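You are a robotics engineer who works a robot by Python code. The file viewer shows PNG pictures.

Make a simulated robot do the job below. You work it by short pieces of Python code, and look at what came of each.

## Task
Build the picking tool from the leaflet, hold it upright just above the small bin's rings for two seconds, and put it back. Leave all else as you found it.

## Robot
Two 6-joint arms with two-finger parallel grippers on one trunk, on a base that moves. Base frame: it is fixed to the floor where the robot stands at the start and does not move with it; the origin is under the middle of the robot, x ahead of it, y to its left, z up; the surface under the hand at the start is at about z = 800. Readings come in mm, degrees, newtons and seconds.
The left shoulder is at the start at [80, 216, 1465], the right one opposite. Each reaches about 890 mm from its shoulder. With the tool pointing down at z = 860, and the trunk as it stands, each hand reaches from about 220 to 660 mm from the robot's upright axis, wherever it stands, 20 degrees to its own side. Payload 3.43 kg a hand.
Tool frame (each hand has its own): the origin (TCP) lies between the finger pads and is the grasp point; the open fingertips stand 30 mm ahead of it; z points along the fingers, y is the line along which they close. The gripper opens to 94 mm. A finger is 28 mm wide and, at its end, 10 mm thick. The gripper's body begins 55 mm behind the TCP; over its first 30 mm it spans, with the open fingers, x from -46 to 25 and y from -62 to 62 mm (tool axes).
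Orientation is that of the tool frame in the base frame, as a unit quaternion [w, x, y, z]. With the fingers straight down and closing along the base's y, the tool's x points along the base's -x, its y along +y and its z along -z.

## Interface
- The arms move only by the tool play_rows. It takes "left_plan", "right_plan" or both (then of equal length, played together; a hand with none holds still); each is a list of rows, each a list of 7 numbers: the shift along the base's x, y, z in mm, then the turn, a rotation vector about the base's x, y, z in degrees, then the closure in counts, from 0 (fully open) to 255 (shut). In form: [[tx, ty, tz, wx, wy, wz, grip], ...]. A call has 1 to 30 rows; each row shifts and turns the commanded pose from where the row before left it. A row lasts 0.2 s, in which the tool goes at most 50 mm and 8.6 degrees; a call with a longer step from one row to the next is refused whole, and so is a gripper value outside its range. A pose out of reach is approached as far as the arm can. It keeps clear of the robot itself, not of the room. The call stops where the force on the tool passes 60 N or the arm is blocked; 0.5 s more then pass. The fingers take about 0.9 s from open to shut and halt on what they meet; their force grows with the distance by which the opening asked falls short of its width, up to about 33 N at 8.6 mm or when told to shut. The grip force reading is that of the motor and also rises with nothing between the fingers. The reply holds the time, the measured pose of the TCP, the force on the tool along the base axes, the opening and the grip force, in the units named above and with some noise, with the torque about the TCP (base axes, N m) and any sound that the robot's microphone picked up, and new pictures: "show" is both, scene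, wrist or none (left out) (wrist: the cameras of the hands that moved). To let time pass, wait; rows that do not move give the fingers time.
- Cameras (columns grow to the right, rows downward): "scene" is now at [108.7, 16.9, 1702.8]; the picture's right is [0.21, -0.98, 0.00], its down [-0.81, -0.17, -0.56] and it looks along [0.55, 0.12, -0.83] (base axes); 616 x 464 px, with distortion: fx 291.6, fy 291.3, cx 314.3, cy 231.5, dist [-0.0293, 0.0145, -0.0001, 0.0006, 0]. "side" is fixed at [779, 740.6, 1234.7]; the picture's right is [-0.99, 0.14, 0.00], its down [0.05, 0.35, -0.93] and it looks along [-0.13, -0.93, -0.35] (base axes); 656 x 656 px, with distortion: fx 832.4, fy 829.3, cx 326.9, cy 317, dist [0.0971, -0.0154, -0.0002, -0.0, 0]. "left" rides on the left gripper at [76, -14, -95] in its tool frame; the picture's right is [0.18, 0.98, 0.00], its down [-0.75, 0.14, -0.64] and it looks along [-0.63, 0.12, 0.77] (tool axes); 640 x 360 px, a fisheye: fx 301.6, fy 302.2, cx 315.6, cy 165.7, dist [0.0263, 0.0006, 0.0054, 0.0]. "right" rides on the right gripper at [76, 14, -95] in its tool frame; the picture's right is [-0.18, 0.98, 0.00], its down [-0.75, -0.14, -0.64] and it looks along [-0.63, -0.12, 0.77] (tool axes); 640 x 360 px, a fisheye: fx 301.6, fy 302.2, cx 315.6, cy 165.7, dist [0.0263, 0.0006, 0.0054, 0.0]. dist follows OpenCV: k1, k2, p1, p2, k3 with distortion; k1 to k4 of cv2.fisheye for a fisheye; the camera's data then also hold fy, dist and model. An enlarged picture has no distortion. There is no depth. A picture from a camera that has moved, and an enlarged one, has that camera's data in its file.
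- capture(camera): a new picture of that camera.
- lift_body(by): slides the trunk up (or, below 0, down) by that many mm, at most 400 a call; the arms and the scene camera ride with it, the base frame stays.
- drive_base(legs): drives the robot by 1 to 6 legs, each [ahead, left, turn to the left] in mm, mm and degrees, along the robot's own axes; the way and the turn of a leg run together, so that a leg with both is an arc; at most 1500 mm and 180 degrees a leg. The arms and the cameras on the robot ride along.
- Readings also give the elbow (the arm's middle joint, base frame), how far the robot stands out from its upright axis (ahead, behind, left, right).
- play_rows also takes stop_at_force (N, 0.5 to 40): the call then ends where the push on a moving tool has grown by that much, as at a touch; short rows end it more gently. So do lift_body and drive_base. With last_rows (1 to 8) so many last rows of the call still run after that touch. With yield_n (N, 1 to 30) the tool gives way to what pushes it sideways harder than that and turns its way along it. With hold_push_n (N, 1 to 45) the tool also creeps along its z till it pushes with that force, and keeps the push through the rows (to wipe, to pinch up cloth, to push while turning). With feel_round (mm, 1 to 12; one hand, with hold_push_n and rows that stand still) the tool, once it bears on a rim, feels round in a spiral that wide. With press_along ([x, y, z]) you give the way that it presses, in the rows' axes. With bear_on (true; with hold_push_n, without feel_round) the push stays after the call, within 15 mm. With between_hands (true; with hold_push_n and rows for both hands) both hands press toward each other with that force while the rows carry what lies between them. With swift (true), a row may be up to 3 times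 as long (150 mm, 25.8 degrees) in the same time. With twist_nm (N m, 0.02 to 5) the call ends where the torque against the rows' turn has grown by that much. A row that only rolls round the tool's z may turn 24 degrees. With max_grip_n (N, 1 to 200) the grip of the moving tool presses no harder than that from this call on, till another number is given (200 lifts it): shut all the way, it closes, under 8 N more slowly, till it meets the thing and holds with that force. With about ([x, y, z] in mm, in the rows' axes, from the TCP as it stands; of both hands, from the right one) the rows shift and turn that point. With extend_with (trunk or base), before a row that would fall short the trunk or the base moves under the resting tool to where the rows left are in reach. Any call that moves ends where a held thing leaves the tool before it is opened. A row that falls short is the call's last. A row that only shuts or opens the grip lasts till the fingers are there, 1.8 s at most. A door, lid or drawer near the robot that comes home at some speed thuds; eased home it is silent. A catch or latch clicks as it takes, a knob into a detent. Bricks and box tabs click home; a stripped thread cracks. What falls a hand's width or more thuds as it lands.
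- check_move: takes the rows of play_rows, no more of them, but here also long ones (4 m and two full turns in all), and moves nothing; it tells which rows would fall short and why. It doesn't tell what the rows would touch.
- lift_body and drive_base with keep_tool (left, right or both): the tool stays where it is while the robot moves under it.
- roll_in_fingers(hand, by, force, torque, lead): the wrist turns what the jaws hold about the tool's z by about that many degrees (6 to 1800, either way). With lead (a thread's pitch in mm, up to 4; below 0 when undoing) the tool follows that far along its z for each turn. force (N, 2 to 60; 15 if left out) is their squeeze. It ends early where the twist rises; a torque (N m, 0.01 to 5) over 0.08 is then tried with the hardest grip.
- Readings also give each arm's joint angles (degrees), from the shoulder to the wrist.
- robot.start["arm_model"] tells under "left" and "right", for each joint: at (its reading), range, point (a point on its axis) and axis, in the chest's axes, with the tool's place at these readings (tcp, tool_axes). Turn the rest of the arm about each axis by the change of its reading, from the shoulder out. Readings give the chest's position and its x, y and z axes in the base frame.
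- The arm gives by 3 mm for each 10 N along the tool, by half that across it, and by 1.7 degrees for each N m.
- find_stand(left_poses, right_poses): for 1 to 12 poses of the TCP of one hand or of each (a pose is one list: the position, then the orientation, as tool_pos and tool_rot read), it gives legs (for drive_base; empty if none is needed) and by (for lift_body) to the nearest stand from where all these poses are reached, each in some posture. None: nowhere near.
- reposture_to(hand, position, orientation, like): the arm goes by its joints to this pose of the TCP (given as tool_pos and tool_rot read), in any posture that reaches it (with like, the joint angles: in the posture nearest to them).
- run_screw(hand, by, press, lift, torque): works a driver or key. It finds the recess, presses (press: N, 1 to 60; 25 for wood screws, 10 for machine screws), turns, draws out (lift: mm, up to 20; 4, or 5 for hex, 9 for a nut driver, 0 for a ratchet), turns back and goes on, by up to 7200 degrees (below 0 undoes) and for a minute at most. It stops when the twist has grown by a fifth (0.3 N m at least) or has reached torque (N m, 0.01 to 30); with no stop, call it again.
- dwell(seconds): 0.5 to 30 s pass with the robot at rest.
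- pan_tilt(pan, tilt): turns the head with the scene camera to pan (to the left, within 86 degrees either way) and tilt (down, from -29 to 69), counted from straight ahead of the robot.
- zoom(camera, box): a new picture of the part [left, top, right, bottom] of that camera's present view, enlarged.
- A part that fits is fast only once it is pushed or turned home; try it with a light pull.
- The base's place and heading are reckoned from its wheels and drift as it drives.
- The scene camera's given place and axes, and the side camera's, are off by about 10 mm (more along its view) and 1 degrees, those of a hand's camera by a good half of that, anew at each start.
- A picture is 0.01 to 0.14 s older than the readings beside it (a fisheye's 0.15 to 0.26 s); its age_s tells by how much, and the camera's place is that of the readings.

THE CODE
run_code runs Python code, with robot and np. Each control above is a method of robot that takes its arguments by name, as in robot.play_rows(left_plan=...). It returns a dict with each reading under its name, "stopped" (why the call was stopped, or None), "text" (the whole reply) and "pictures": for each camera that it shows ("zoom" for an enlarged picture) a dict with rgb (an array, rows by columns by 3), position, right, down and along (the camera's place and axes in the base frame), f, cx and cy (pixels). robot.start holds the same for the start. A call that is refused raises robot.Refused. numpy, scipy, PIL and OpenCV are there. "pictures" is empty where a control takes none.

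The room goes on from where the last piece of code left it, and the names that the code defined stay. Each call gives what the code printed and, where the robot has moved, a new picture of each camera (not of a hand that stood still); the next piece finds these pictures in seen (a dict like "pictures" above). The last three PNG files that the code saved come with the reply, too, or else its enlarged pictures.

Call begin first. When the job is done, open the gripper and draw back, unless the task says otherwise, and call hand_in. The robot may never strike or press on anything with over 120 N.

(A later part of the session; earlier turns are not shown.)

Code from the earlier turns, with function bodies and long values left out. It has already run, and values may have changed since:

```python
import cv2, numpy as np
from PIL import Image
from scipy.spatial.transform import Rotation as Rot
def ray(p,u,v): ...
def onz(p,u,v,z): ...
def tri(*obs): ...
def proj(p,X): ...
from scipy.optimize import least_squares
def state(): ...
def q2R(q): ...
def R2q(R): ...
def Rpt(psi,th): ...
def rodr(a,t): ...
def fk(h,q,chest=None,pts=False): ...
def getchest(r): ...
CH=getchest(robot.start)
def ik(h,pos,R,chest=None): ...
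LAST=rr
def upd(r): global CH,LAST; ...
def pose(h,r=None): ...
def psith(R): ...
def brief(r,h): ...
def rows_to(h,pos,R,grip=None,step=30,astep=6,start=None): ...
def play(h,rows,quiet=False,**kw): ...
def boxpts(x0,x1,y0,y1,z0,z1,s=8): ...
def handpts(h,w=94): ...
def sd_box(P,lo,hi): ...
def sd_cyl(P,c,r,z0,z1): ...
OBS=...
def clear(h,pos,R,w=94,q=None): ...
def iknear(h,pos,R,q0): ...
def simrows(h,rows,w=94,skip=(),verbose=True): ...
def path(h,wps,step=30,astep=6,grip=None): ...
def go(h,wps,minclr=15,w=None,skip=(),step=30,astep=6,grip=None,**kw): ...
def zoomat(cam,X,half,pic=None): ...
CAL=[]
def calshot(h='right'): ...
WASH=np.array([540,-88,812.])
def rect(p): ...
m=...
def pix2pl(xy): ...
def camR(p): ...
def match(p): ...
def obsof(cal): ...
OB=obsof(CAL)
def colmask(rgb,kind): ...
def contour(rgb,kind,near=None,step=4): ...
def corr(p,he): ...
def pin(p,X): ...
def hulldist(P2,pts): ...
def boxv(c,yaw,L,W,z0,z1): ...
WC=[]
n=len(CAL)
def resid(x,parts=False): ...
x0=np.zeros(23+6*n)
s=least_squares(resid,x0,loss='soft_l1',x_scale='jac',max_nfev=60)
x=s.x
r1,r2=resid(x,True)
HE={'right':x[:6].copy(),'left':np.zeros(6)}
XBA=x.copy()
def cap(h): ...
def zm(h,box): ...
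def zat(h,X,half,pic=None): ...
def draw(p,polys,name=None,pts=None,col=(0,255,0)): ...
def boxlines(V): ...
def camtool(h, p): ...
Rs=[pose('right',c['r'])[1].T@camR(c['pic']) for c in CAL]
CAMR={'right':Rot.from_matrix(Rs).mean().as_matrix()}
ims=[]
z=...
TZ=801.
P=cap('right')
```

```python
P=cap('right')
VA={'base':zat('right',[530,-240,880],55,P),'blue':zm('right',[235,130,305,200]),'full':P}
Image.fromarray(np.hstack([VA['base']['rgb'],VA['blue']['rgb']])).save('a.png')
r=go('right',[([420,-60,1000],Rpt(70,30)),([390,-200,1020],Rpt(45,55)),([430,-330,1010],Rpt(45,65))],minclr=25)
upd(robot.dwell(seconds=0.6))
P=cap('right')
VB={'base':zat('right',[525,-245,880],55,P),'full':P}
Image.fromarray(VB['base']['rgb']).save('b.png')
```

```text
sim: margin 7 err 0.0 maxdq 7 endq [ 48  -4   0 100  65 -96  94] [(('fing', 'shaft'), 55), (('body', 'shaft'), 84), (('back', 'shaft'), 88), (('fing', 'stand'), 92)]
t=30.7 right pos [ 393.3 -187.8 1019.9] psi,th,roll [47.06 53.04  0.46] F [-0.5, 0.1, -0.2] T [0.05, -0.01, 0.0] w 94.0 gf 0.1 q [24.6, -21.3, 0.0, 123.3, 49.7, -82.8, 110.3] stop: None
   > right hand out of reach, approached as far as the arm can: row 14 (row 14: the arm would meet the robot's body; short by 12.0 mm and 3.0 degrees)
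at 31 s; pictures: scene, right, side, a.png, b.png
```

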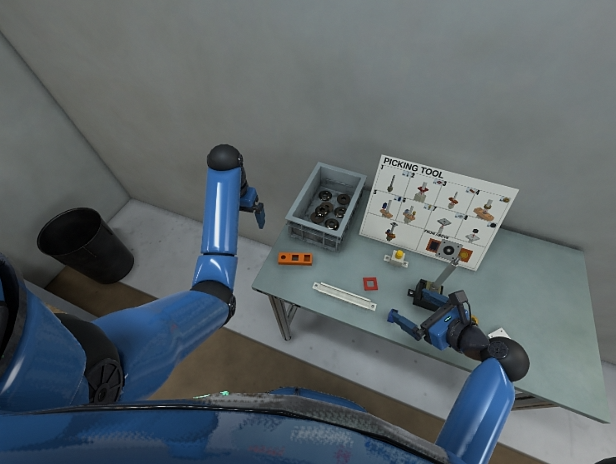

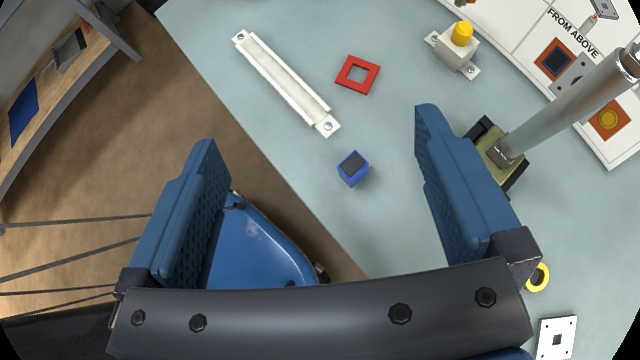

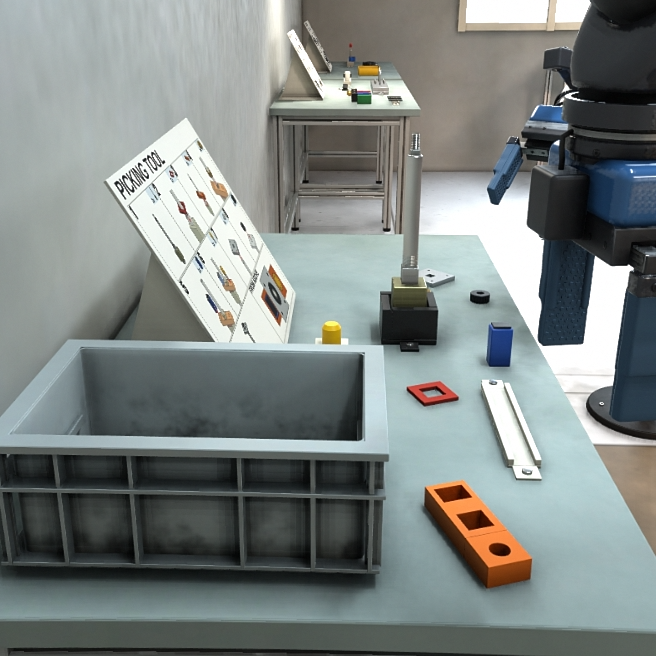

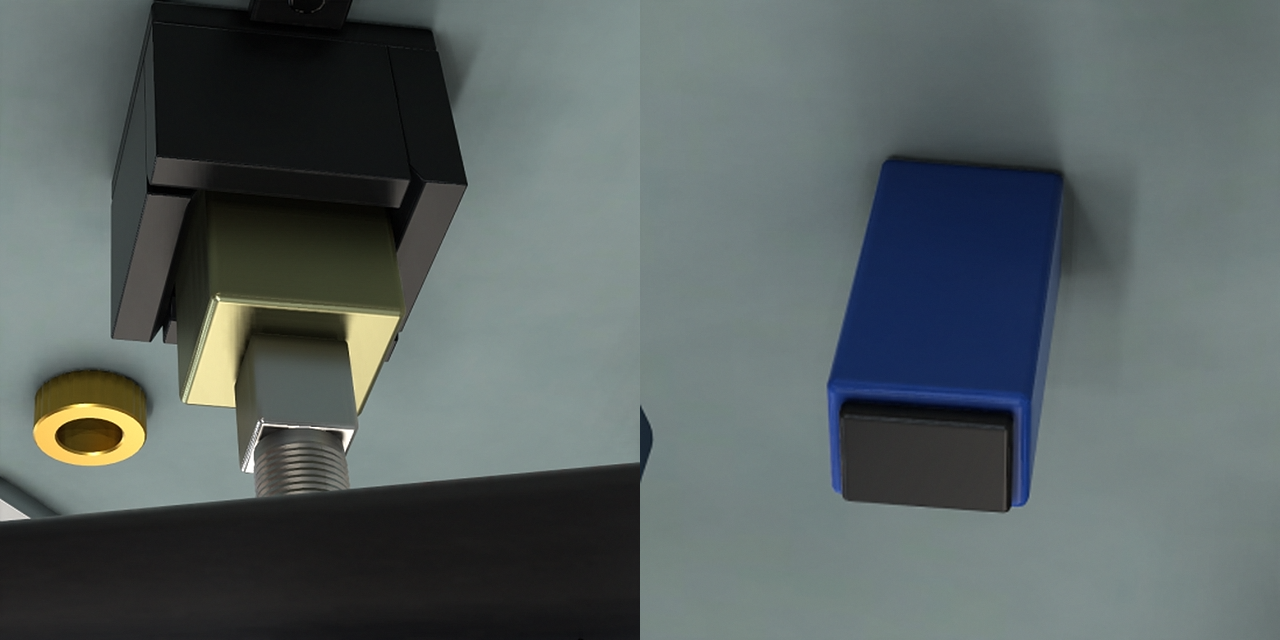

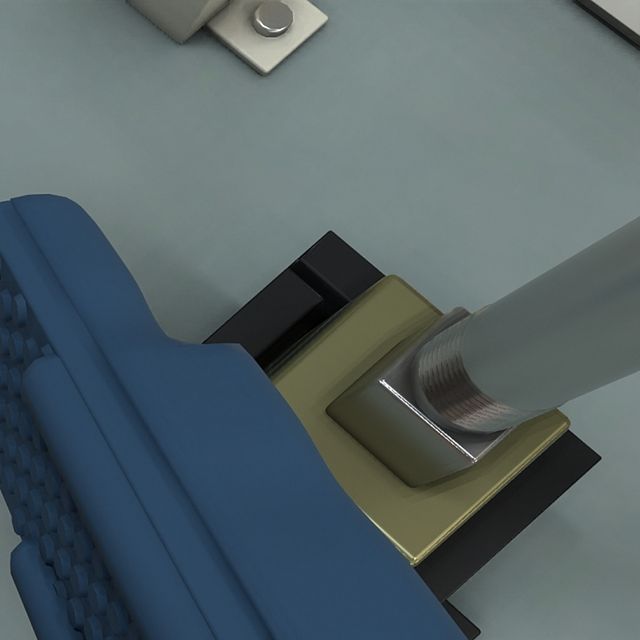

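```python
VB['top']=zm('right',[580,20,640,110]);VB['blue']=zm('right',[322,138,384,200])
Image.fromarray(np.hstack([VB['top']['rgb'],VB['blue']['rgb']])).save('a.png')
def go(h,wps,minclr=15,w=None,skip=(),step=30,astep=6,grip=None,dry=False,**kw):
    rows=path(h,wps,step,astep,grip)
    if w is None: w=LAST[h+'_grip_width']
    mm,me,c=simrows(h,rows,w,skip)
    t=robot.check_move(**{h+'_plan':path(h,wps,4000,170,grip)})['text']
    if not t.startswith('every row'): print('check:',t)
    if mm<1 or me>2 or c<minclr or not t.startswith('every row'):
        print('NOT MOVED');return None
    if dry: return True
    return play(h,rows,**kw)
go('right',[([410,-260,1020],Rpt(55,45)),([450,-350,1020],Rpt(55,62))],minclr=25,dry=True)
go('right',[([400,-260,1020],Rpt(65,45)),([470,-350,1020],Rpt(65,62))],minclr=25,dry=True)
```

```text
sim: margin 11 err 0.0 maxdq 7 endq [  47    5    0   93   63 -104   92] [(('fing', 'shaft'), 48), (('fing', 'stand'), 93), (('body', 'shaft'), 95), (('cam', 'shaft'), 102)]
  sim: margin 5 err 0.0 maxdq 9 endq [  44   12    0   84   62 -109   87] [(('fing', 'shaft'), 51), (('body', 'shaft'), 93), (('fing', 'stand'), 94), (('cam', 'shaft'), 106)]
at 31 s; pictures: scene, side, a.png
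```

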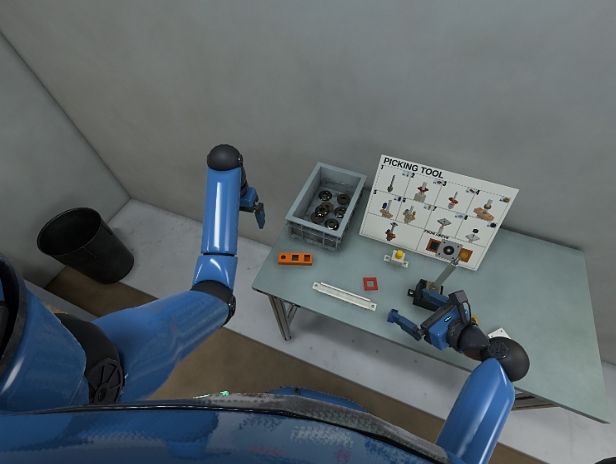

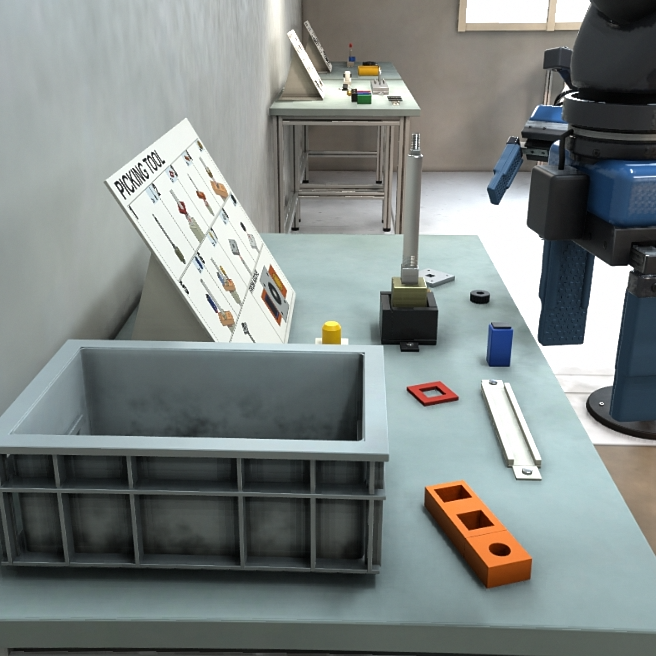

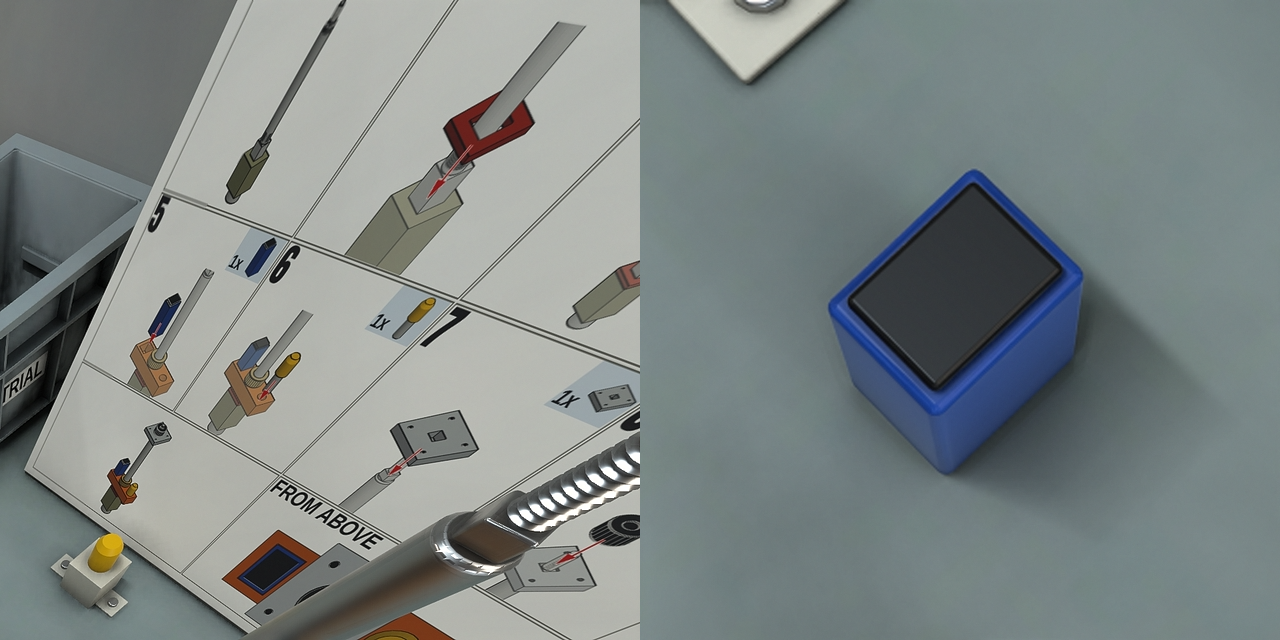

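```python
r=go('right',[([400,-260,1020],Rpt(62,45)),([460,-350,1020],Rpt(60,62))],minclr=25)
upd(robot.dwell(seconds=0.6))
P=cap('right')
VC={'base':zat('right',[520,-250,880],45,P),'full':P}
Image.fromarray(VC['base']['rgb']).save('b.png')
```

```text
sim: margin 7 err 0.0 maxdq 10 endq [  45    9    0   89   63 -107   90] [(('fing', 'shaft'), 53), (('fing', 'stand'), 95), (('body', 'shaft'), 95), (('cam', 'shaft'), 107)]
t=33.2 right pos [ 459.4 -350.4 1020.2] psi,th,roll [59.71 62.23 -0.1 ] F [-0.7, -0.2, 0.6] T [0.03, -0.04, 0.01] w 94.0 gf 0.2 q [45.3, 8.4, 0.0, 89.0, 63.1, -106.7, 89.7] stop: None
at 34 s; pictures: scene, right, side, b.png
```

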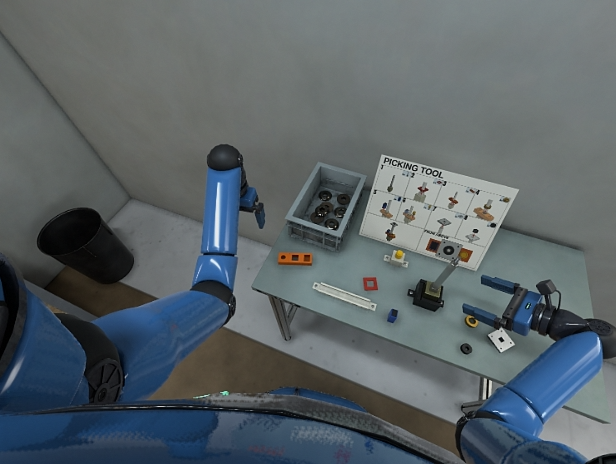

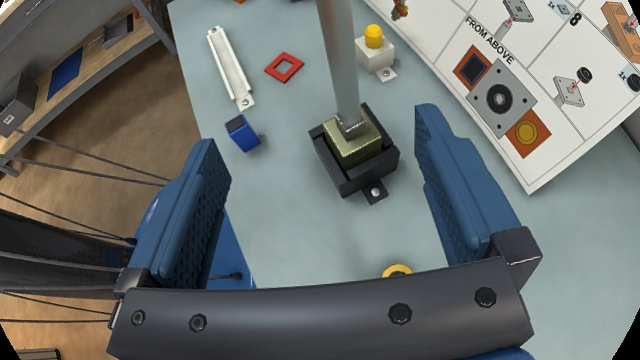

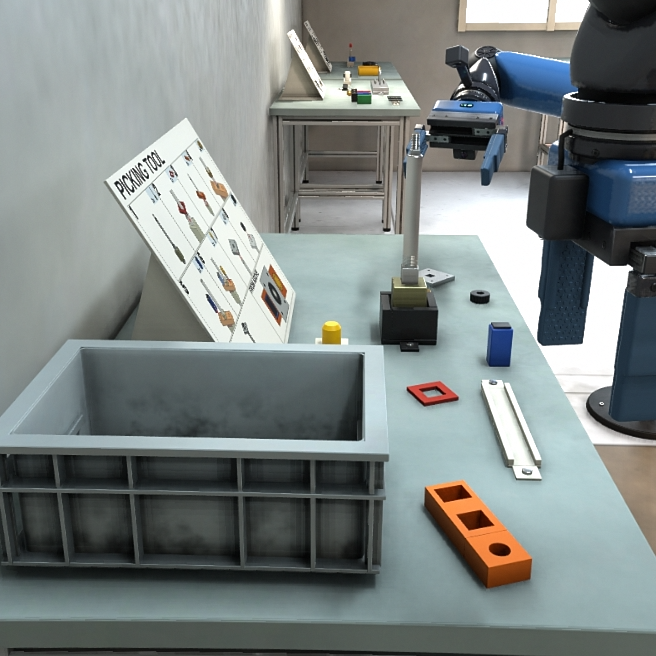

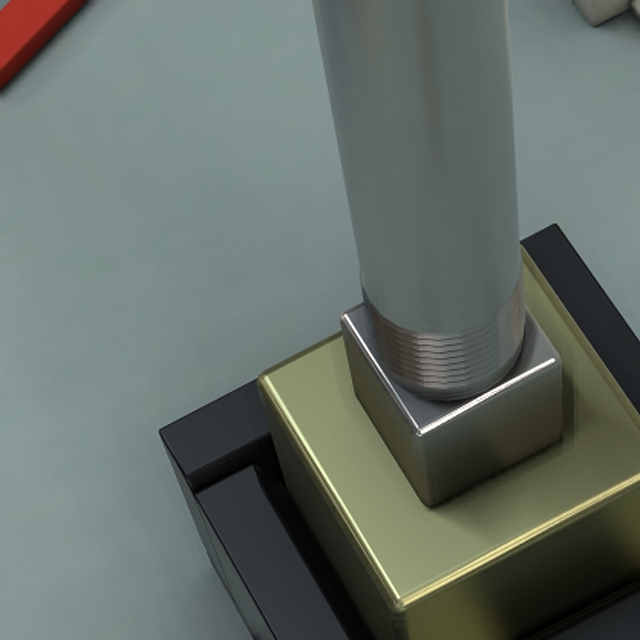

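```python
A,B,C=VA['base'],VB['base'],VC['base']
print('olive -x+y',tri((A,216,296),(C,260,378)))
print('olive +x+y',tri((A,404,314),(B,392,276)))
print('olive -x-y',tri((A,183,402),(B,414,563),(C,398,607)))
print('olive +x-y',tri((A,363,411),(B,570,420)))
print('sq -x+y',tri((A,259,419),(B,380,380),(C,342,318)))
print('sq -x-y',tri((A,243,470),(B,476,462),(C,418,433)))
print('sq +x+y',tri((A,357,429),(B,460,308)))
print('stand',tri((A,112,338),(C,250,640)), tri((A,467,184),(B,331,232)), tri((A,148,194),(C,160,429)))
VC['b2']=zm('right',[295,90,415,210])
sz=robot.zoom(camera='side',box=[360,120,470,230])['pictures']['zoom']
Image.fromarray(VC['b2']['rgb']).save('b.png');Image.fromarray(sz['rgb']).save('a.png')
```

```text
olive -x+y (array([ 510.81, -247.43,  873.99]), array([0.17, 0.17]))
olive +x+y (array([ 552.47, -255.2 ,  873.68]), array([0.01, 0.01]))
olive -x-y (array([ 504.35, -289.32,  874.27]), array([0.48, 0.76, 0.52]))
olive +x-y (array([ 547.54, -297.19,  871.8 ]), array([0.21, 0.21]))
sq -x+y (array([ 519.42, -260.22,  896.36]), array([0.59, 0.85, 0.45]))
sq -x-y (array([ 516.55, -280.63,  896.42]), array([0.63, 0.96, 0.66]))
sq +x+y (array([ 540.27, -264.13,  895.92]), array([0.07, 0.07]))
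stand (array([ 487.39, -275.97,  865.15]), array([0.66, 0.66])) (array([ 569.57, -243.44,  847.65]), array([0.3, 0.3])) (array([ 497.05, -234.71,  856.45]), array([0.47, 0.47]))
at 34 s; pictures: b.png, a.png
```

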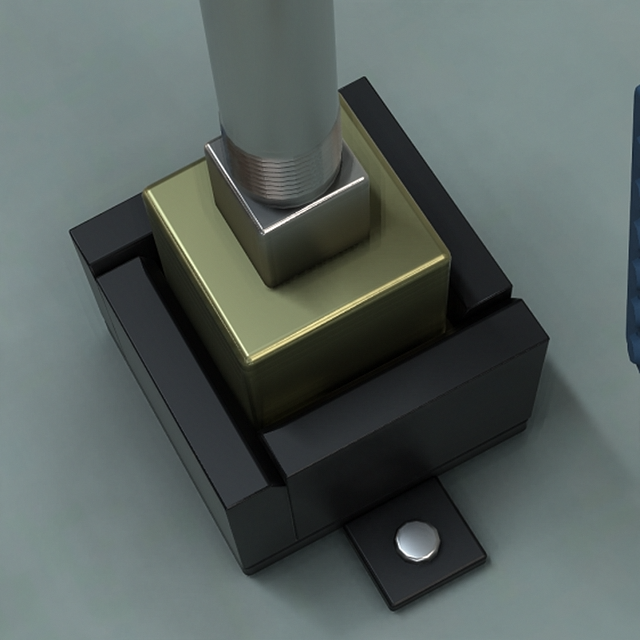

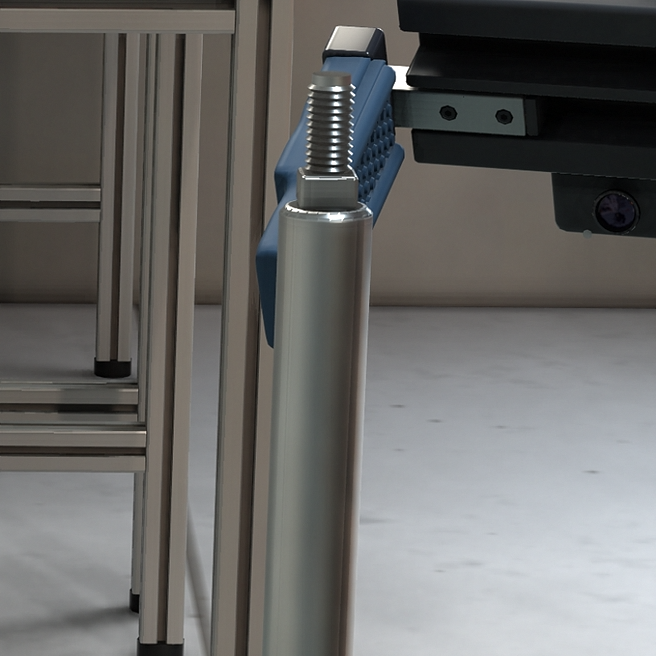

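```python
SH=np.array([528.4,-272.3]);SYAW=-9.5
def sd_obox(P,c,yaw,L,W,z0,z1):
    a=np.radians(yaw);R=np.array([[np.cos(a),-np.sin(a),0],[np.sin(a),np.cos(a),0],[0,0,1]])
    return sd_box((P-[c[0],c[1],0])@R,[-L/2,-W/2,z0],[L/2,W/2,z1])
OBS['shaft']=lambda P:sd_cyl(P,SH,11,TZ,1080)
OBS['stand']=lambda P:np.minimum(sd_obox(P,SH,SYAW,70,70,TZ,855),np.minimum(sd_obox(P,SH,SYAW,44,44,TZ,874),sd_obox(P,SH,SYAW,22,22,TZ,896)))
def fitbox(obs,x0,fix={}):
    # obs: list of (pic,contour); x: cx,cy,yaw,L,W,z0,z1
    idx=[i for i in range(7) if i not in fix];x0=np.array(x0,float)
    for k,v in fix.items(): x0[k]=v
    def full(y): x=x0.copy();x[idx]=y;return x
    def f(y):
        x=full(y);V=boxv(x[:2],*x[2:]);return np.concatenate([(hulldist(pin(p,V),c)+.5)/p['f']*np.linalg.norm(V[0]-p['position']) for p,c in obs])
    s=least_squares(f,x0[idx],loss='soft_l1',f_scale=.5);s=least_squares(f,s.x,loss='cauchy',f_scale=.2)
    return full(s.x),np.median(np.abs(s.fun))
VC['blue']=zm('right',[210,100,276,166])
ob=[(p,contour(p['rgb'],'blue',np.array([320,320]))) for p in (VA['blue'],VB['blue'],VC['blue'])]
BLUE,e=fitbox(ob,[440,-210,0,28,20,801,850],{5:801});print(BLUE,e)
Image.fromarray(np.hstack([draw(p,boxlines(boxv(BLUE[:2],*BLUE[2:]))) for p,c in ob])).save('a.png')
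sw=robot.zoom(camera='side',box=[378,338,488,448])['pictures']['zoom']
sb=robot.zoom(camera='side',box=[445,290,555,400])['pictures']['zoom']
so=robot.zoom(camera='side',box=[355,245,465,355])['pictures']['zoom']
sl=[robot.zoom(camera='side',box=b)['pictures']['zoom'] for b in([100,115,230,245],[170,200,310,340])]
Image.fromarray(np.hstack([sw['rgb'],sb['rgb'],so['rgb']])).save('b.png')
print([None if (m:=match(z)) is None else len(m[0]) for z in sl])
```

```text
[ 437.63 -167.     -5.79   24.97   19.49  801.    849.53] 0.5463556246711545
[118, 128]
at 34 s; pictures: a.png, b.png
```

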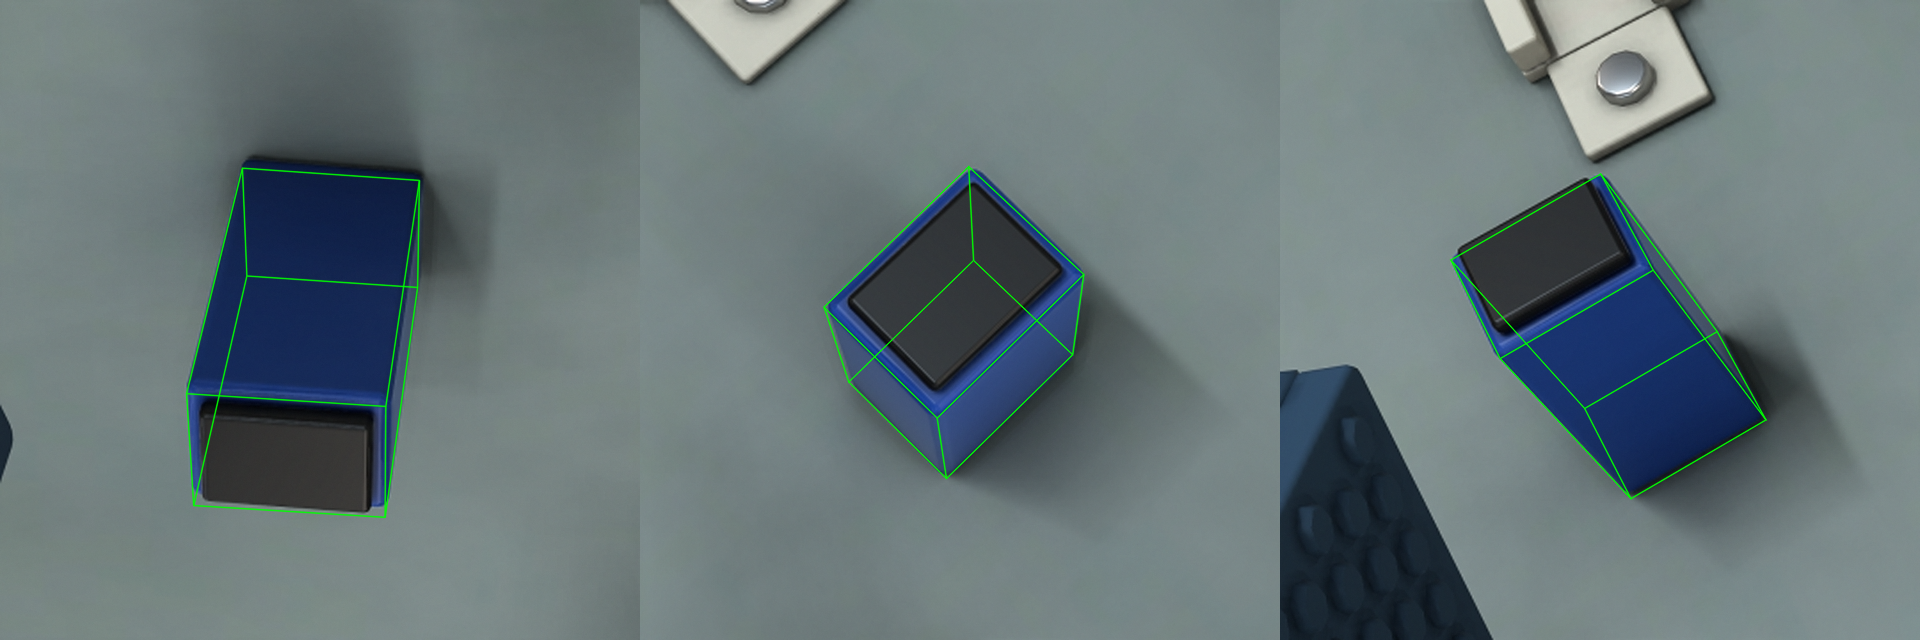

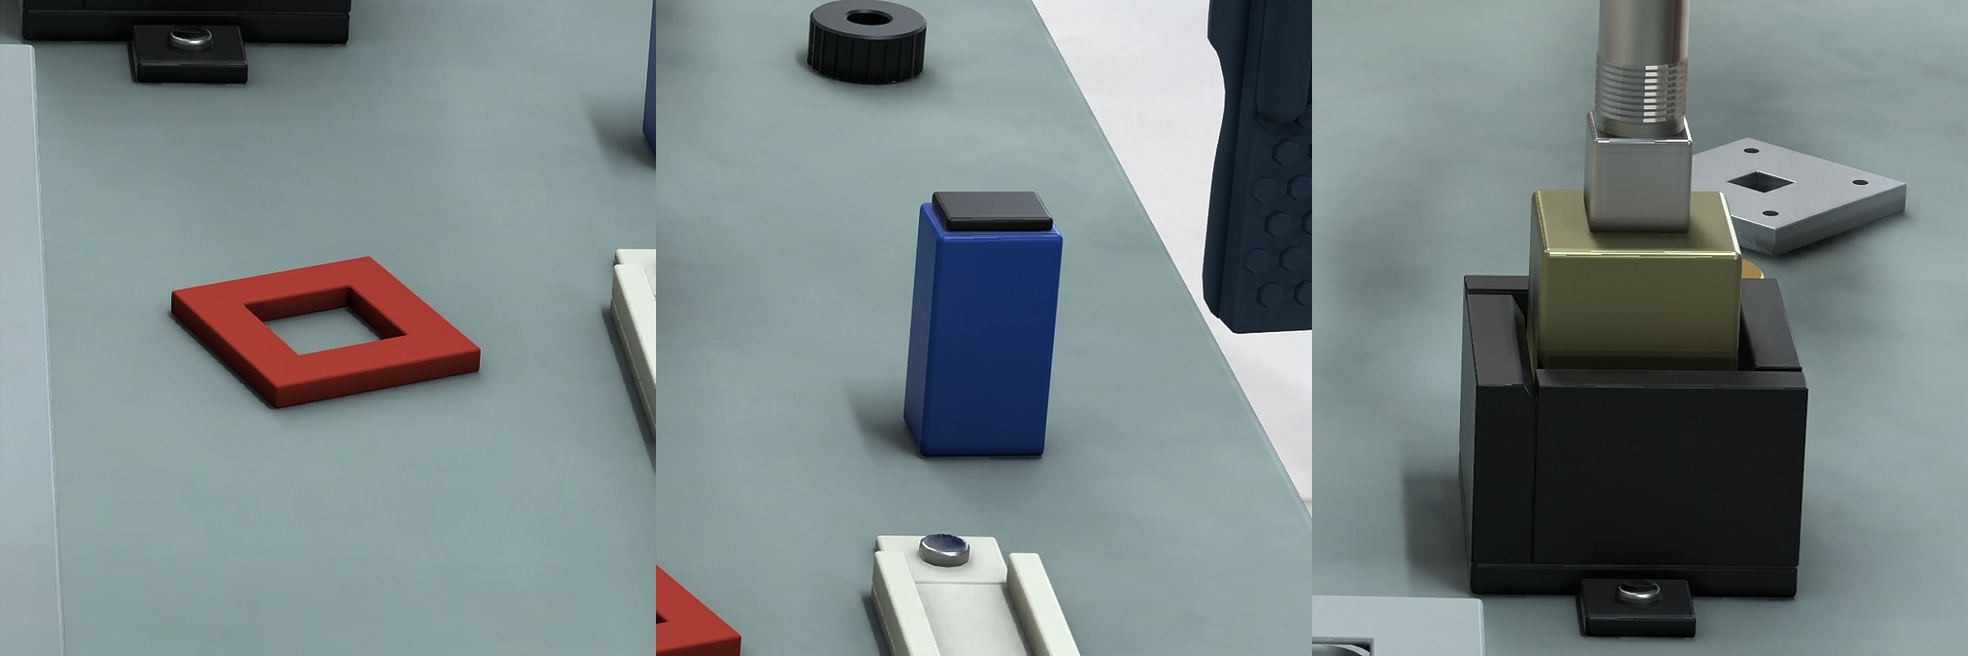

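```python
for i in range(8):
    r=upd(robot.dwell(seconds=0.5));p=robot.capture(camera='right')['pictures']['right']
    z=robot.zoom(camera='right',box=[210,100,276,166])['pictures']['zoom']
    m=colmask(z['rgb'],'blue');m[:,:130]=0;yy,xx=np.nonzero(m)
    print(r['right_tool_pos'],r['right_tool_rot'],p['position'],np.round(np.degrees(Rot.from_matrix(camR(p)@camR(VC['full']).T).as_rotvec()),2),r['right_joint angles'],round(xx.mean(),1),round(yy.mean(),1),r['chest position'])
```

```text
[459.4, -350.1, 1020.1] [-0.257, 0.743, 0.426, 0.448] [ 446.9 -398.6 1130.3] [-0.49  0.18  0.06] [45.3, 8.3, 0.0, 89.1, 63.1, -106.6, 89.7] 345.6 368.3 [0.4, 0.2, 1464.2]
[459.3, -350.0, 1020.2] [-0.257, 0.743, 0.426, 0.448] [ 446.9 -398.5 1130.4] [-0.49  0.17  0.06] [45.3, 8.3, 0.0, 89.1, 63.1, -106.6, 89.7] 345.3 368.0 [0.3, 0.4, 1464.2]
[459.4, -350.0, 1020.2] [-0.257, 0.743, 0.426, 0.448] [ 446.9 -398.5 1130.4] [-0.5   0.17  0.06] [45.3, 8.3, 0.0, 89.1, 63.1, -106.6, 89.7] 345.1 367.5 [0.3, 0.4, 1464.2]
[459.4, -350.0, 1020.2] [-0.257, 0.743, 0.426, 0.448] [ 446.9 -398.5 1130.4] [-0.49  0.17  0.06] [45.3, 8.3, 0.0, 89.1, 63.1, -106.6, 89.7] 344.9 368.0 [0.3, 0.4, 1464.2]
[459.4, -350.1, 1020.2] [-0.257, 0.743, 0.426, 0.448] [ 446.9 -398.5 1130.4] [-0.49  0.17  0.06] [45.3, 8.3, 0.0, 89.1, 63.1, -106.6, 89.7] 345.0 367.5 [0.3, 0.3, 1464.2]
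[459.4, -350.0, 1020.2] [-0.257, 0.743, 0.426, 0.448] [ 446.9 -398.5 1130.4] [-0.49  0.17  0.06] [45.3, 8.3, 0.0, 89.1, 63.1, -106.6, 89.7] 345.3 367.3 [0.3, 0.4, 1464.2]
[459.4, -350.0, 1020.2] [-0.257, 0.743, 0.426, 0.448] [ 446.9 -398.5 1130.4] [-0.49  0.17  0.06] [45.3, 8.3, 0.0, 89.1, 63.1, -106.6, 89.7] 344.8 368.0 [0.3, 0.4, 1464.2]
[459.4, -350.0, 1020.2] [-0.257, 0.743, 0.426, 0.448] [ 446.9 -398.5 1130.4] [-0.49  0.17  0.06] [45.3, 8.3, 0.0, 89.1, 63.1, -106.6, 89.7] 344.1 368.8 [0.3, 0.4, 1464.2]
at 38 s; pictures: scene, side, 139_zoom.png, 142_zoom.png, 145_zoom.png
```

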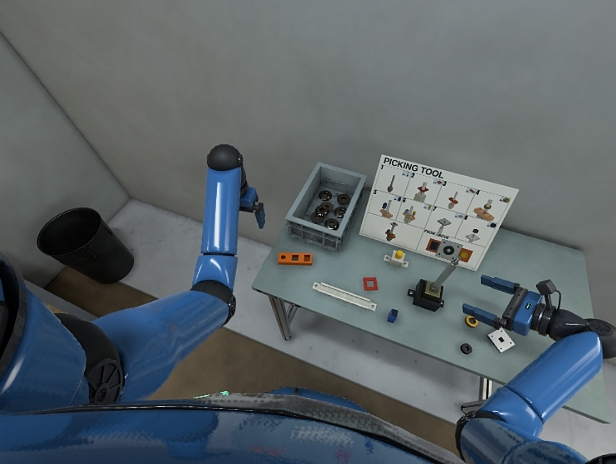

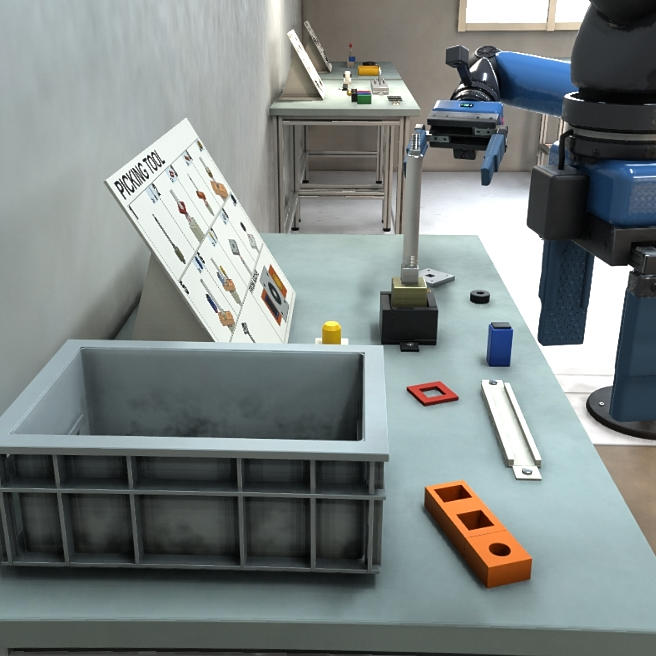

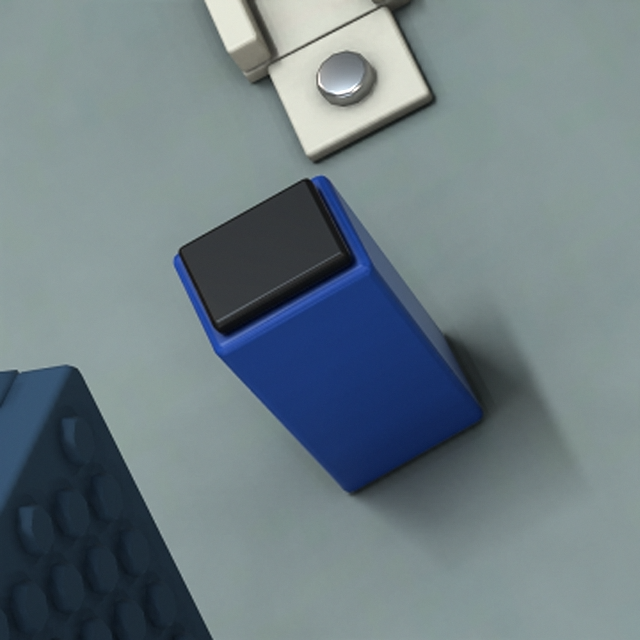

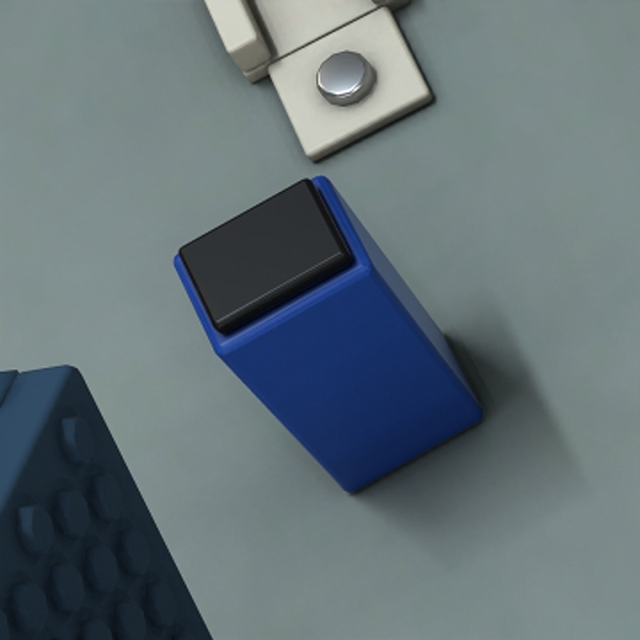

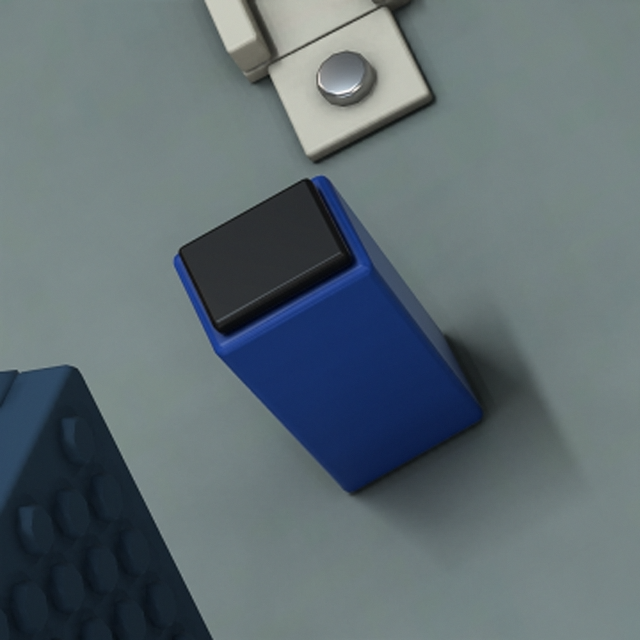

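```python
dv=XBA[23:].reshape(-1,6)
for i,c in enumerate(CAL):
    p,R=pose('right',c['r'])
    print(i,'pic-tool',c['pic']['position']-p-R@[76,14,-95],'BA dev world',camR(c['pic'])@dv[i,:3],'robot',c['r']['robot x, y, heading'],c['r']['chest position'],'fk-tool',fk('right',c['r']['right_joint angles'],getchest(c['r']))[0]-p)
p,R=pose('right');print(robot.capture(camera='right')['pictures']['right']['position']-p-R@[76,14,-95])
pl=XBA[6:17]
def leafX(a):
    s=(a-[550,450])/500
    X=pix2pl(a)+pl[:3]+s[:,:1]*pl[3:6]+s[:,1:]*pl[6:9];X0=pix2pl(np.array([[550,450.]]))[0]+pl[:3]
    return X0+(X-X0)/(1+s@pl[9:11]/100)[:,None]
WASH=np.array([540.9,-89.9,13.6,44,44,801,805])
ms=[(z,match(z)) for z in sl]
cw=contour(sw['rgb'],'red');cb=contour(sb['rgb'],'blue',np.array([330,330]));cb=cb[cb[:,1]>245]
pts=[((1547-1312,253),[552.47,-255.2,873.7]),((1741-1312,254),[510.8,-247.4,874]),((1533-1312,192),[545.9,-297,874]),((1724-1312,193),[504.35,-289.3,874.2])]
def fs(he):
    out=[]
    for z,(a,b) in ms:
        q=corr(z,he);c=(leafX(a)-q['position'])@camR(q);d=np.linalg.norm(c,axis=1)[:,None];out.append(((c/d-b)*d).ravel()*.3)
    for z,c,b in((sw,cw,WASH),(sb,cb,BLUE)):
        q=corr(z,he);V=boxv(b[:2],*b[2:]);out.append((hulldist(pin(q,V),c)+.5)/z['f']*np.linalg.norm(V[0]-q['position'])*.3)
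    q=corr(so,he);out.append(np.concatenate([(pin(q,X)[0]-np.array(u))/q['f']*1070 for u,X in pts]))
    return out
s=least_squares(lambda he:np.r_[np.concatenate(fs(he)),he/[10,10,20,1,1,1]*.3],np.zeros(6),loss='soft_l1',f_scale=.3)
print(s.x,[np.round(np.median(np.abs(a))/.3,2) for a in fs(s.x)],fs(s.x)[-1])
HE['side']=s.x
print(leafX(np.array([[3,75.],[1024,58],[1049,810],[15,836]])))
```

```text
0 pic-tool [ 1.14 -0.44  0.36] BA dev world [ 0.28  0.24 -1.16] robot [2.4, 0.9, 0.1] [-0.7, -0.1, 1464.3] fk-tool [-0.39  0.07  0.6 ]
1 pic-tool [ 0.72  1.08 -0.17] BA dev world [ 0.52 -0.97 -0.2 ] robot [2.4, 0.9, 0.1] [0.2, 0.4, 1464.2] fk-tool [0.59 0.33 0.41]
2 pic-tool [-0.5  -0.95 -0.95] BA dev world [-0.83  0.45  1.07] robot [2.4, 0.9, 0.1] [0.4, 0.4, 1464.2] fk-tool [-1.66  0.37  0.6 ]
3 pic-tool [ 0.27  0.35 -0.28] BA dev world [0.01 0.   0.13] robot [2.4, 0.9, 0.1] [0.2, 0.4, 1464.2] fk-tool [-0.96  1.55  0.49]
4 pic-tool [ 0.92 -1.22 -0.33] BA dev world [ 0.22  0.58 -0.55] robot [2.4, 0.9, 0.1] [0.4, 0.5, 1464.2] fk-tool [ 0.09  0.59 -0.08]
5 pic-tool [ 0.    0.41 -0.57] BA dev world [-0.37 -0.22 -0.04] robot [2.4, 0.9, 0.1] [0.5, 0.6, 1464.2] fk-tool [-0.53  0.98 -0.08]
6 pic-tool [ 0.28  0.43 -0.13] BA dev world [-0.1   0.    0.09] robot [2.4, 0.9, 0.1] [0.3, 0.5, 1464.2] fk-tool [0.28 0.62 0.49]
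7 pic-tool [-0.1  -0.12 -0.7 ] BA dev world [ 0.55 -0.22  0.53] robot [2.4, 0.9, 0.1] [0.2, 0.5, 1464.2] fk-tool [-0.15 -0.16 -0.44]
[-0.08  0.49 -1.35]
[ 2.99  4.75  7.24 -0.52 -0.36 -0.27] [np.float64(0.05), np.float64(0.04), np.float64(0.16), np.float64(0.27), np.float64(1.29)] [-1.05  0.25 -0.48  0.52 -0.24 -0.3  -0.67 -0.  ]
[[ 872.21  -51.17 1064.38]
 [ 806.73 -461.53 1063.56]
 [ 660.61 -438.47  804.89]
 [ 726.06  -29.74  806.09]]
at 38 s; pictures: none, as the robot has not moved
```

```python
c0,C0=CH
for dz in(0,-100,-150,-200,-250):
    ch=(c0+[0,0,dz],C0);print('trunk',dz)
    for nm,h,p,psi,th in[('wash pick','left',[537,-73,830],-76.4,57),('bar pick','left',[558,220,835],-77,57),('shaft top','left',[531,-255,1125],-99.5,57),('shaft low','left',[531,-255,900],-99.5,57),
                         ('R obs','right',[480,-420,1000],55,62),('R top','right',[524,-285,1120],45,57),('R low15','right',[515,-275,925],15,57),('R low80','right',[525,-287,925],80.5,57),('R low100','right',[530,-287,925],100,57)]:
        s=ik(h,p,Rpt(psi,th),ch);print('  ',nm,[(np.round(q).astype(int).tolist(),round(m)) for q,m in s][:1])
```

```text
trunk 0
   wash pick [([-16, 28, 0, 26, 76, -49, 68], 24)]
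   bar pick []
   shaft top [([-32, 37, 0, 66, -128, 79, -66], 36)]
   shaft low []
   R obs [([50, 17, 0, 73, 61, -104, 83], 11)]
   R top [([31, 7, 0, 112, 55, -95, 122], 20)]
   R low15 [([21, -10, 0, 95, 46, -44, 122], 50)]
   R low80 [([30, 24, 0, 52, 53, -99, 67], 16)]
   R low100 []
trunk -100
   wash pick [([-16, 14, 0, 68, 56, -61, 100], 54)]
   bar pick [([21, 21, 0, 58, -124, 91, -103], 24)]
   shaft top [([-32, 42, 0, 76, -129, 88, -54], 27)]
   shaft low [([-32, 40, 0, 38, 59, -65, 92], 36)]
   R obs [([50, 18, 0, 90, 66, -111, 100], 4)]
   R top [([31, 15, 0, 122, 57, -105, 137], 10)]
   R low15 [([21, -10, 0, 113, 36, -58, 137], 34)]
   R low80 [([30, 21, 0, 76, 57, -111, 84], 4)]
   R low100 [([27, 31, 0, 59, 51, -120, 68], -5)]
trunk -150
   wash pick [([-16, 13, 0, 79, 53, -66, 109], 49)]
   bar pick [([21, 19, 0, 71, -123, 97, -95], 18)]
   shaft top [([-32, 45, 0, 79, -129, 93, -49], 22)]
   shaft low [([-32, 37, 0, 53, 55, -71, 103], 44)]
   R obs [([50, 20, 0, 96, 70, -114, 108], 1)]
   R top [([31, 21, 0, 125, 60, -109, 145], 6)]
   R low15 [([21, -9, 0, 121, 33, -65, 143], 26)]
   R low80 [([30, 21, 0, 84, 60, -115, 92], 0)]
   R low100 [([27, 31, 0, 68, 56, -126, 77], -11)]
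trunk -200
   wash pick [([-16, 13, 0, 88, 50, -72, 116], 43)]
   bar pick [([21, 19, 0, 80, -122, 102, -87], 13)]
   shaft top [([-32, 50, 0, 81, -129, 96, -45], 19)]
   shaft low [([-32, 37, 0, 62, 53, -77, 111], 38)]
   R obs [([50, 23, 0, 101, 73, -117, 117], -2)]
   R top [([31, 28, 0, 126, 62, -114, 153], 1)]
   R low15 [([21, -6, 0, 128, 31, -73, 148], 19)]
   R low80 [([30, 23, 0, 90, 64, -119, 100], -4)]
   R low100 [([27, 32, 0, 76, 61, -130, 86], -15)]
trunk -250
   wash pick [([-16, 14, 0, 96, 48, -78, 123], 37)]
   bar pick [([21, 20, 0, 88, -120, 106, -79], 9)]
   shaft top [([-32, 55, 0, 81, -128, 99, -41], 16)]
   shaft low [([-32, 38, 0, 69, -129, 82, -63], 33)]
   R obs [([50, 28, 0, 105, 77, -119, 125], -4)]
   R top [([31, 36, 0, 126, 66, -117, 160], -2)]
   R low15 [([21, -1, 0, 134, 30, -82, 154], 13)]
   R low80 [([30, 26, 0, 95, 68, -122, 109], -7)]
   R low100 [([27, 34, 0, 81, 67, -133, 95], -18)]
at 38 s; pictures: none, as the robot has not moved
```

```python
OBS['blue']=lambda P:sd_obox(P,BLUE[:2],BLUE[2],26,21,TZ,853)
OBS['leaflet']=lambda P:np.maximum(sd_obox(P,[795,-250],-9.1,210,420,TZ,1066),((P[:,2]-805)*0.483-((P[:,:2]-[693,-234])@[0.987,-0.158])*0.875)-3)
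OBS['pinholder']=lambda P:sd_cyl(P,np.array([642,-180]),25,TZ,870)
r=go('right',[([450,-440,1110],Rpt(40,62))],minclr=25)
if r:
    r=upd(robot.lift_body(by=-100));brief(r,'left');brief(r,'right');print(r['chest position'])
    go('left',[([540,260,960],Rpt(-100,10)),([520,150,980],Rpt(-76,45))],minclr=25,dry=True)
```

```text
sim: margin 8 err 0.0 maxdq 4 endq [  56   11    0  102   66 -105  108] [(('fing', 'shaft'), 85), (('body', 'shaft'), 145), (('fing', 'stand'), 151), (('cam', 'shaft'), 164)]
t=39.3 right pos [ 448.6 -442.7 1110.9] psi,th,roll [40.18 61.93 -0.17] F [0.5, 0.8, -0.1] T [0.03, 0.01, 0.02] w 94.0 gf 0.0 q [56.1, 11.3, 0.0, 101.8, 65.7, -105.9, 108.2] stop: None
t=41.0 left pos [556.3 312.2 944.7] psi,th,roll [180.   0.   0.] F [0.7, 0.0, 0.2] T [-0.05, 0.03, -0.04] w 94.2 gf 0.0 q [11.5, 24.2, 0.0, 90.7, 0.0, -114.9, -11.5] stop: None
t=41.0 right pos [ 449.3 -442.5 1010.2] psi,th,roll [40.16 61.95 -0.06] F [0.2, -0.2, -0.9] T [-0.02, 0.0, -0.03] w 94.0 gf 0.1 q [56.0, 11.2, 0.0, 101.9, 65.8, -105.9, 108.3] stop: None
[0.3, -1.1, 1364.2]
  sim: margin -6 err 0.0 maxdq 6 endq [  11   12    0  104   47 -106  111] [(('fing', 'bin'), 30), (('body', 'bin'), 64), (('back', 'bin'), 95), (('fing', 'table'), 115)]
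check: left hand would fall short: row 1, 2 (row 1: joint 5 at its end (1 is at the shoulder); short by 54.0 mm and 75.0 degrees; another posture of the arm reaches the last pose; with extend_with the robot looks for a place from which the rows are in reach)
NOT MOVED
at 41 s; pictures: scene, right, left, side
```

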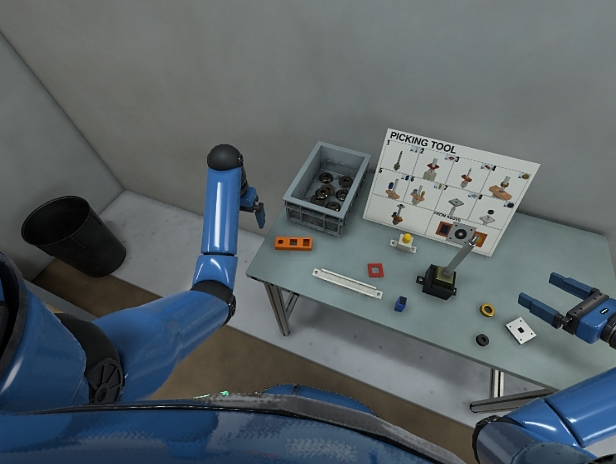

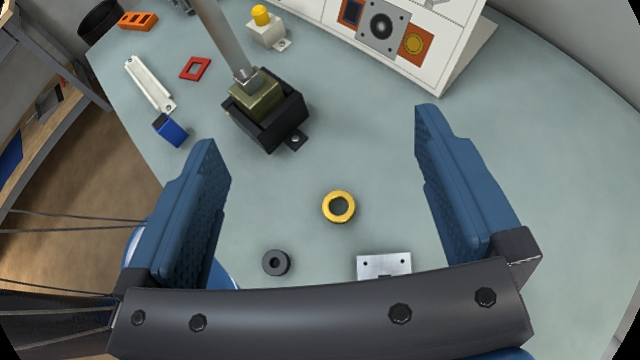

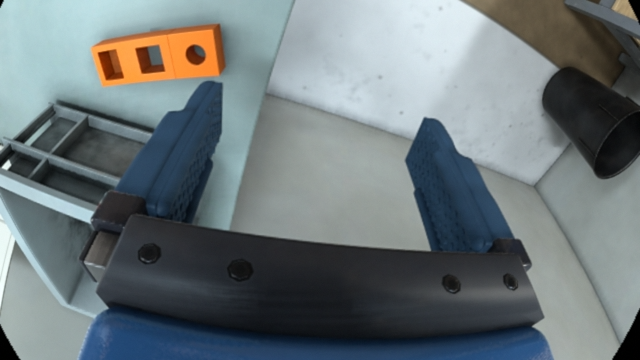

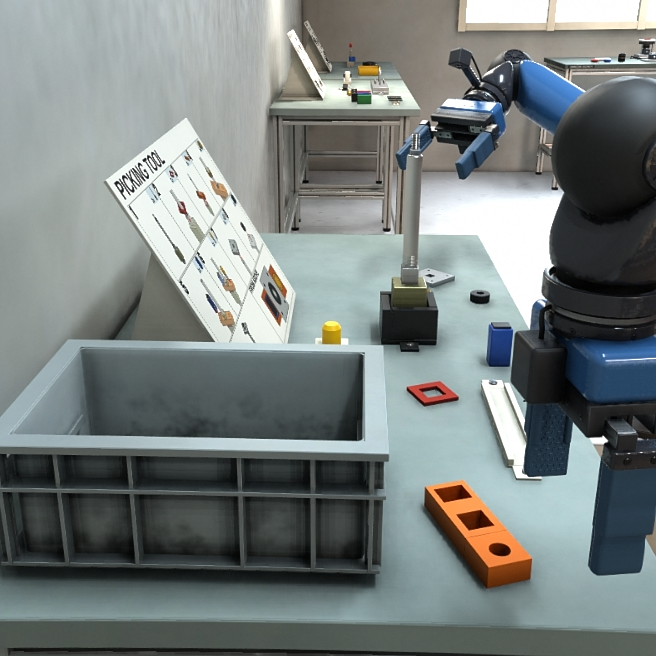

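```python
VD={'full':cap('right')}
VD['nut']=zm('right',[308,176,370,238]);VD['bnut']=zm('right',[248,234,304,290]);VD['base']=zm('right',[205,45,325,165])
CALR=CAL;CAL=[]
LPTS=[leafX(np.array([[a,b]],float))[0] for a,b in[(280,700),(780,690),(270,470),(640,470)]]+[np.array([540.9,-89.9,803])]
poses=[[([550,300,905],Rpt(-165,5)),([545,260,915],Rpt(-110,15)),([520,170,950],Rpt(-70,45))],[([540,40,980],Rpt(-45,60))],[([570,-60,990],Rpt(-55,70))],[([540,-10,980],Rpt(-90,35))],[([535,-30,920],Rpt(-76.4,57))]]
for wp in poses:
    r=go('left',wp,minclr=25)
    if r is None or r['stopped']: break
    calshot('left')
ims=[c['pic']['rgb'] for c in CAL]
while len(ims)%2: ims.append(ims[0]*0)
Image.fromarray(np.vstack([np.hstack(ims[i:i+2]) for i in range(0,len(ims),2)])).save('m.png')
```

```text
sim: margin -1 err 0.0 maxdq 6 endq [  13    9    0  103   46 -101  110] [(('fing', 'bin'), 20), (('body', 'bin'), 21), (('back', 'bin'), 52), (('fing', 'table'), 73)]
NOT MOVED
Traceback (most recent call last):
  File "code27", line 13, in <module>
    Image.fromarray(np.vstack([np.hstack(ims[i:i+2]) for i in range(0,len(ims),2)])).save('m.png')
                    ~~~~~~~~~^^^^^^^^^^^^^^^^^^^^^^^^^^^^^^^^^^^^^^^^^^^^^^^^^^^^^^
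ValueError: need at least one array to concatenate
at 41 s; pictures: scene, side, 154_zoom.png, 155_zoom.png, 156_zoom.png
```

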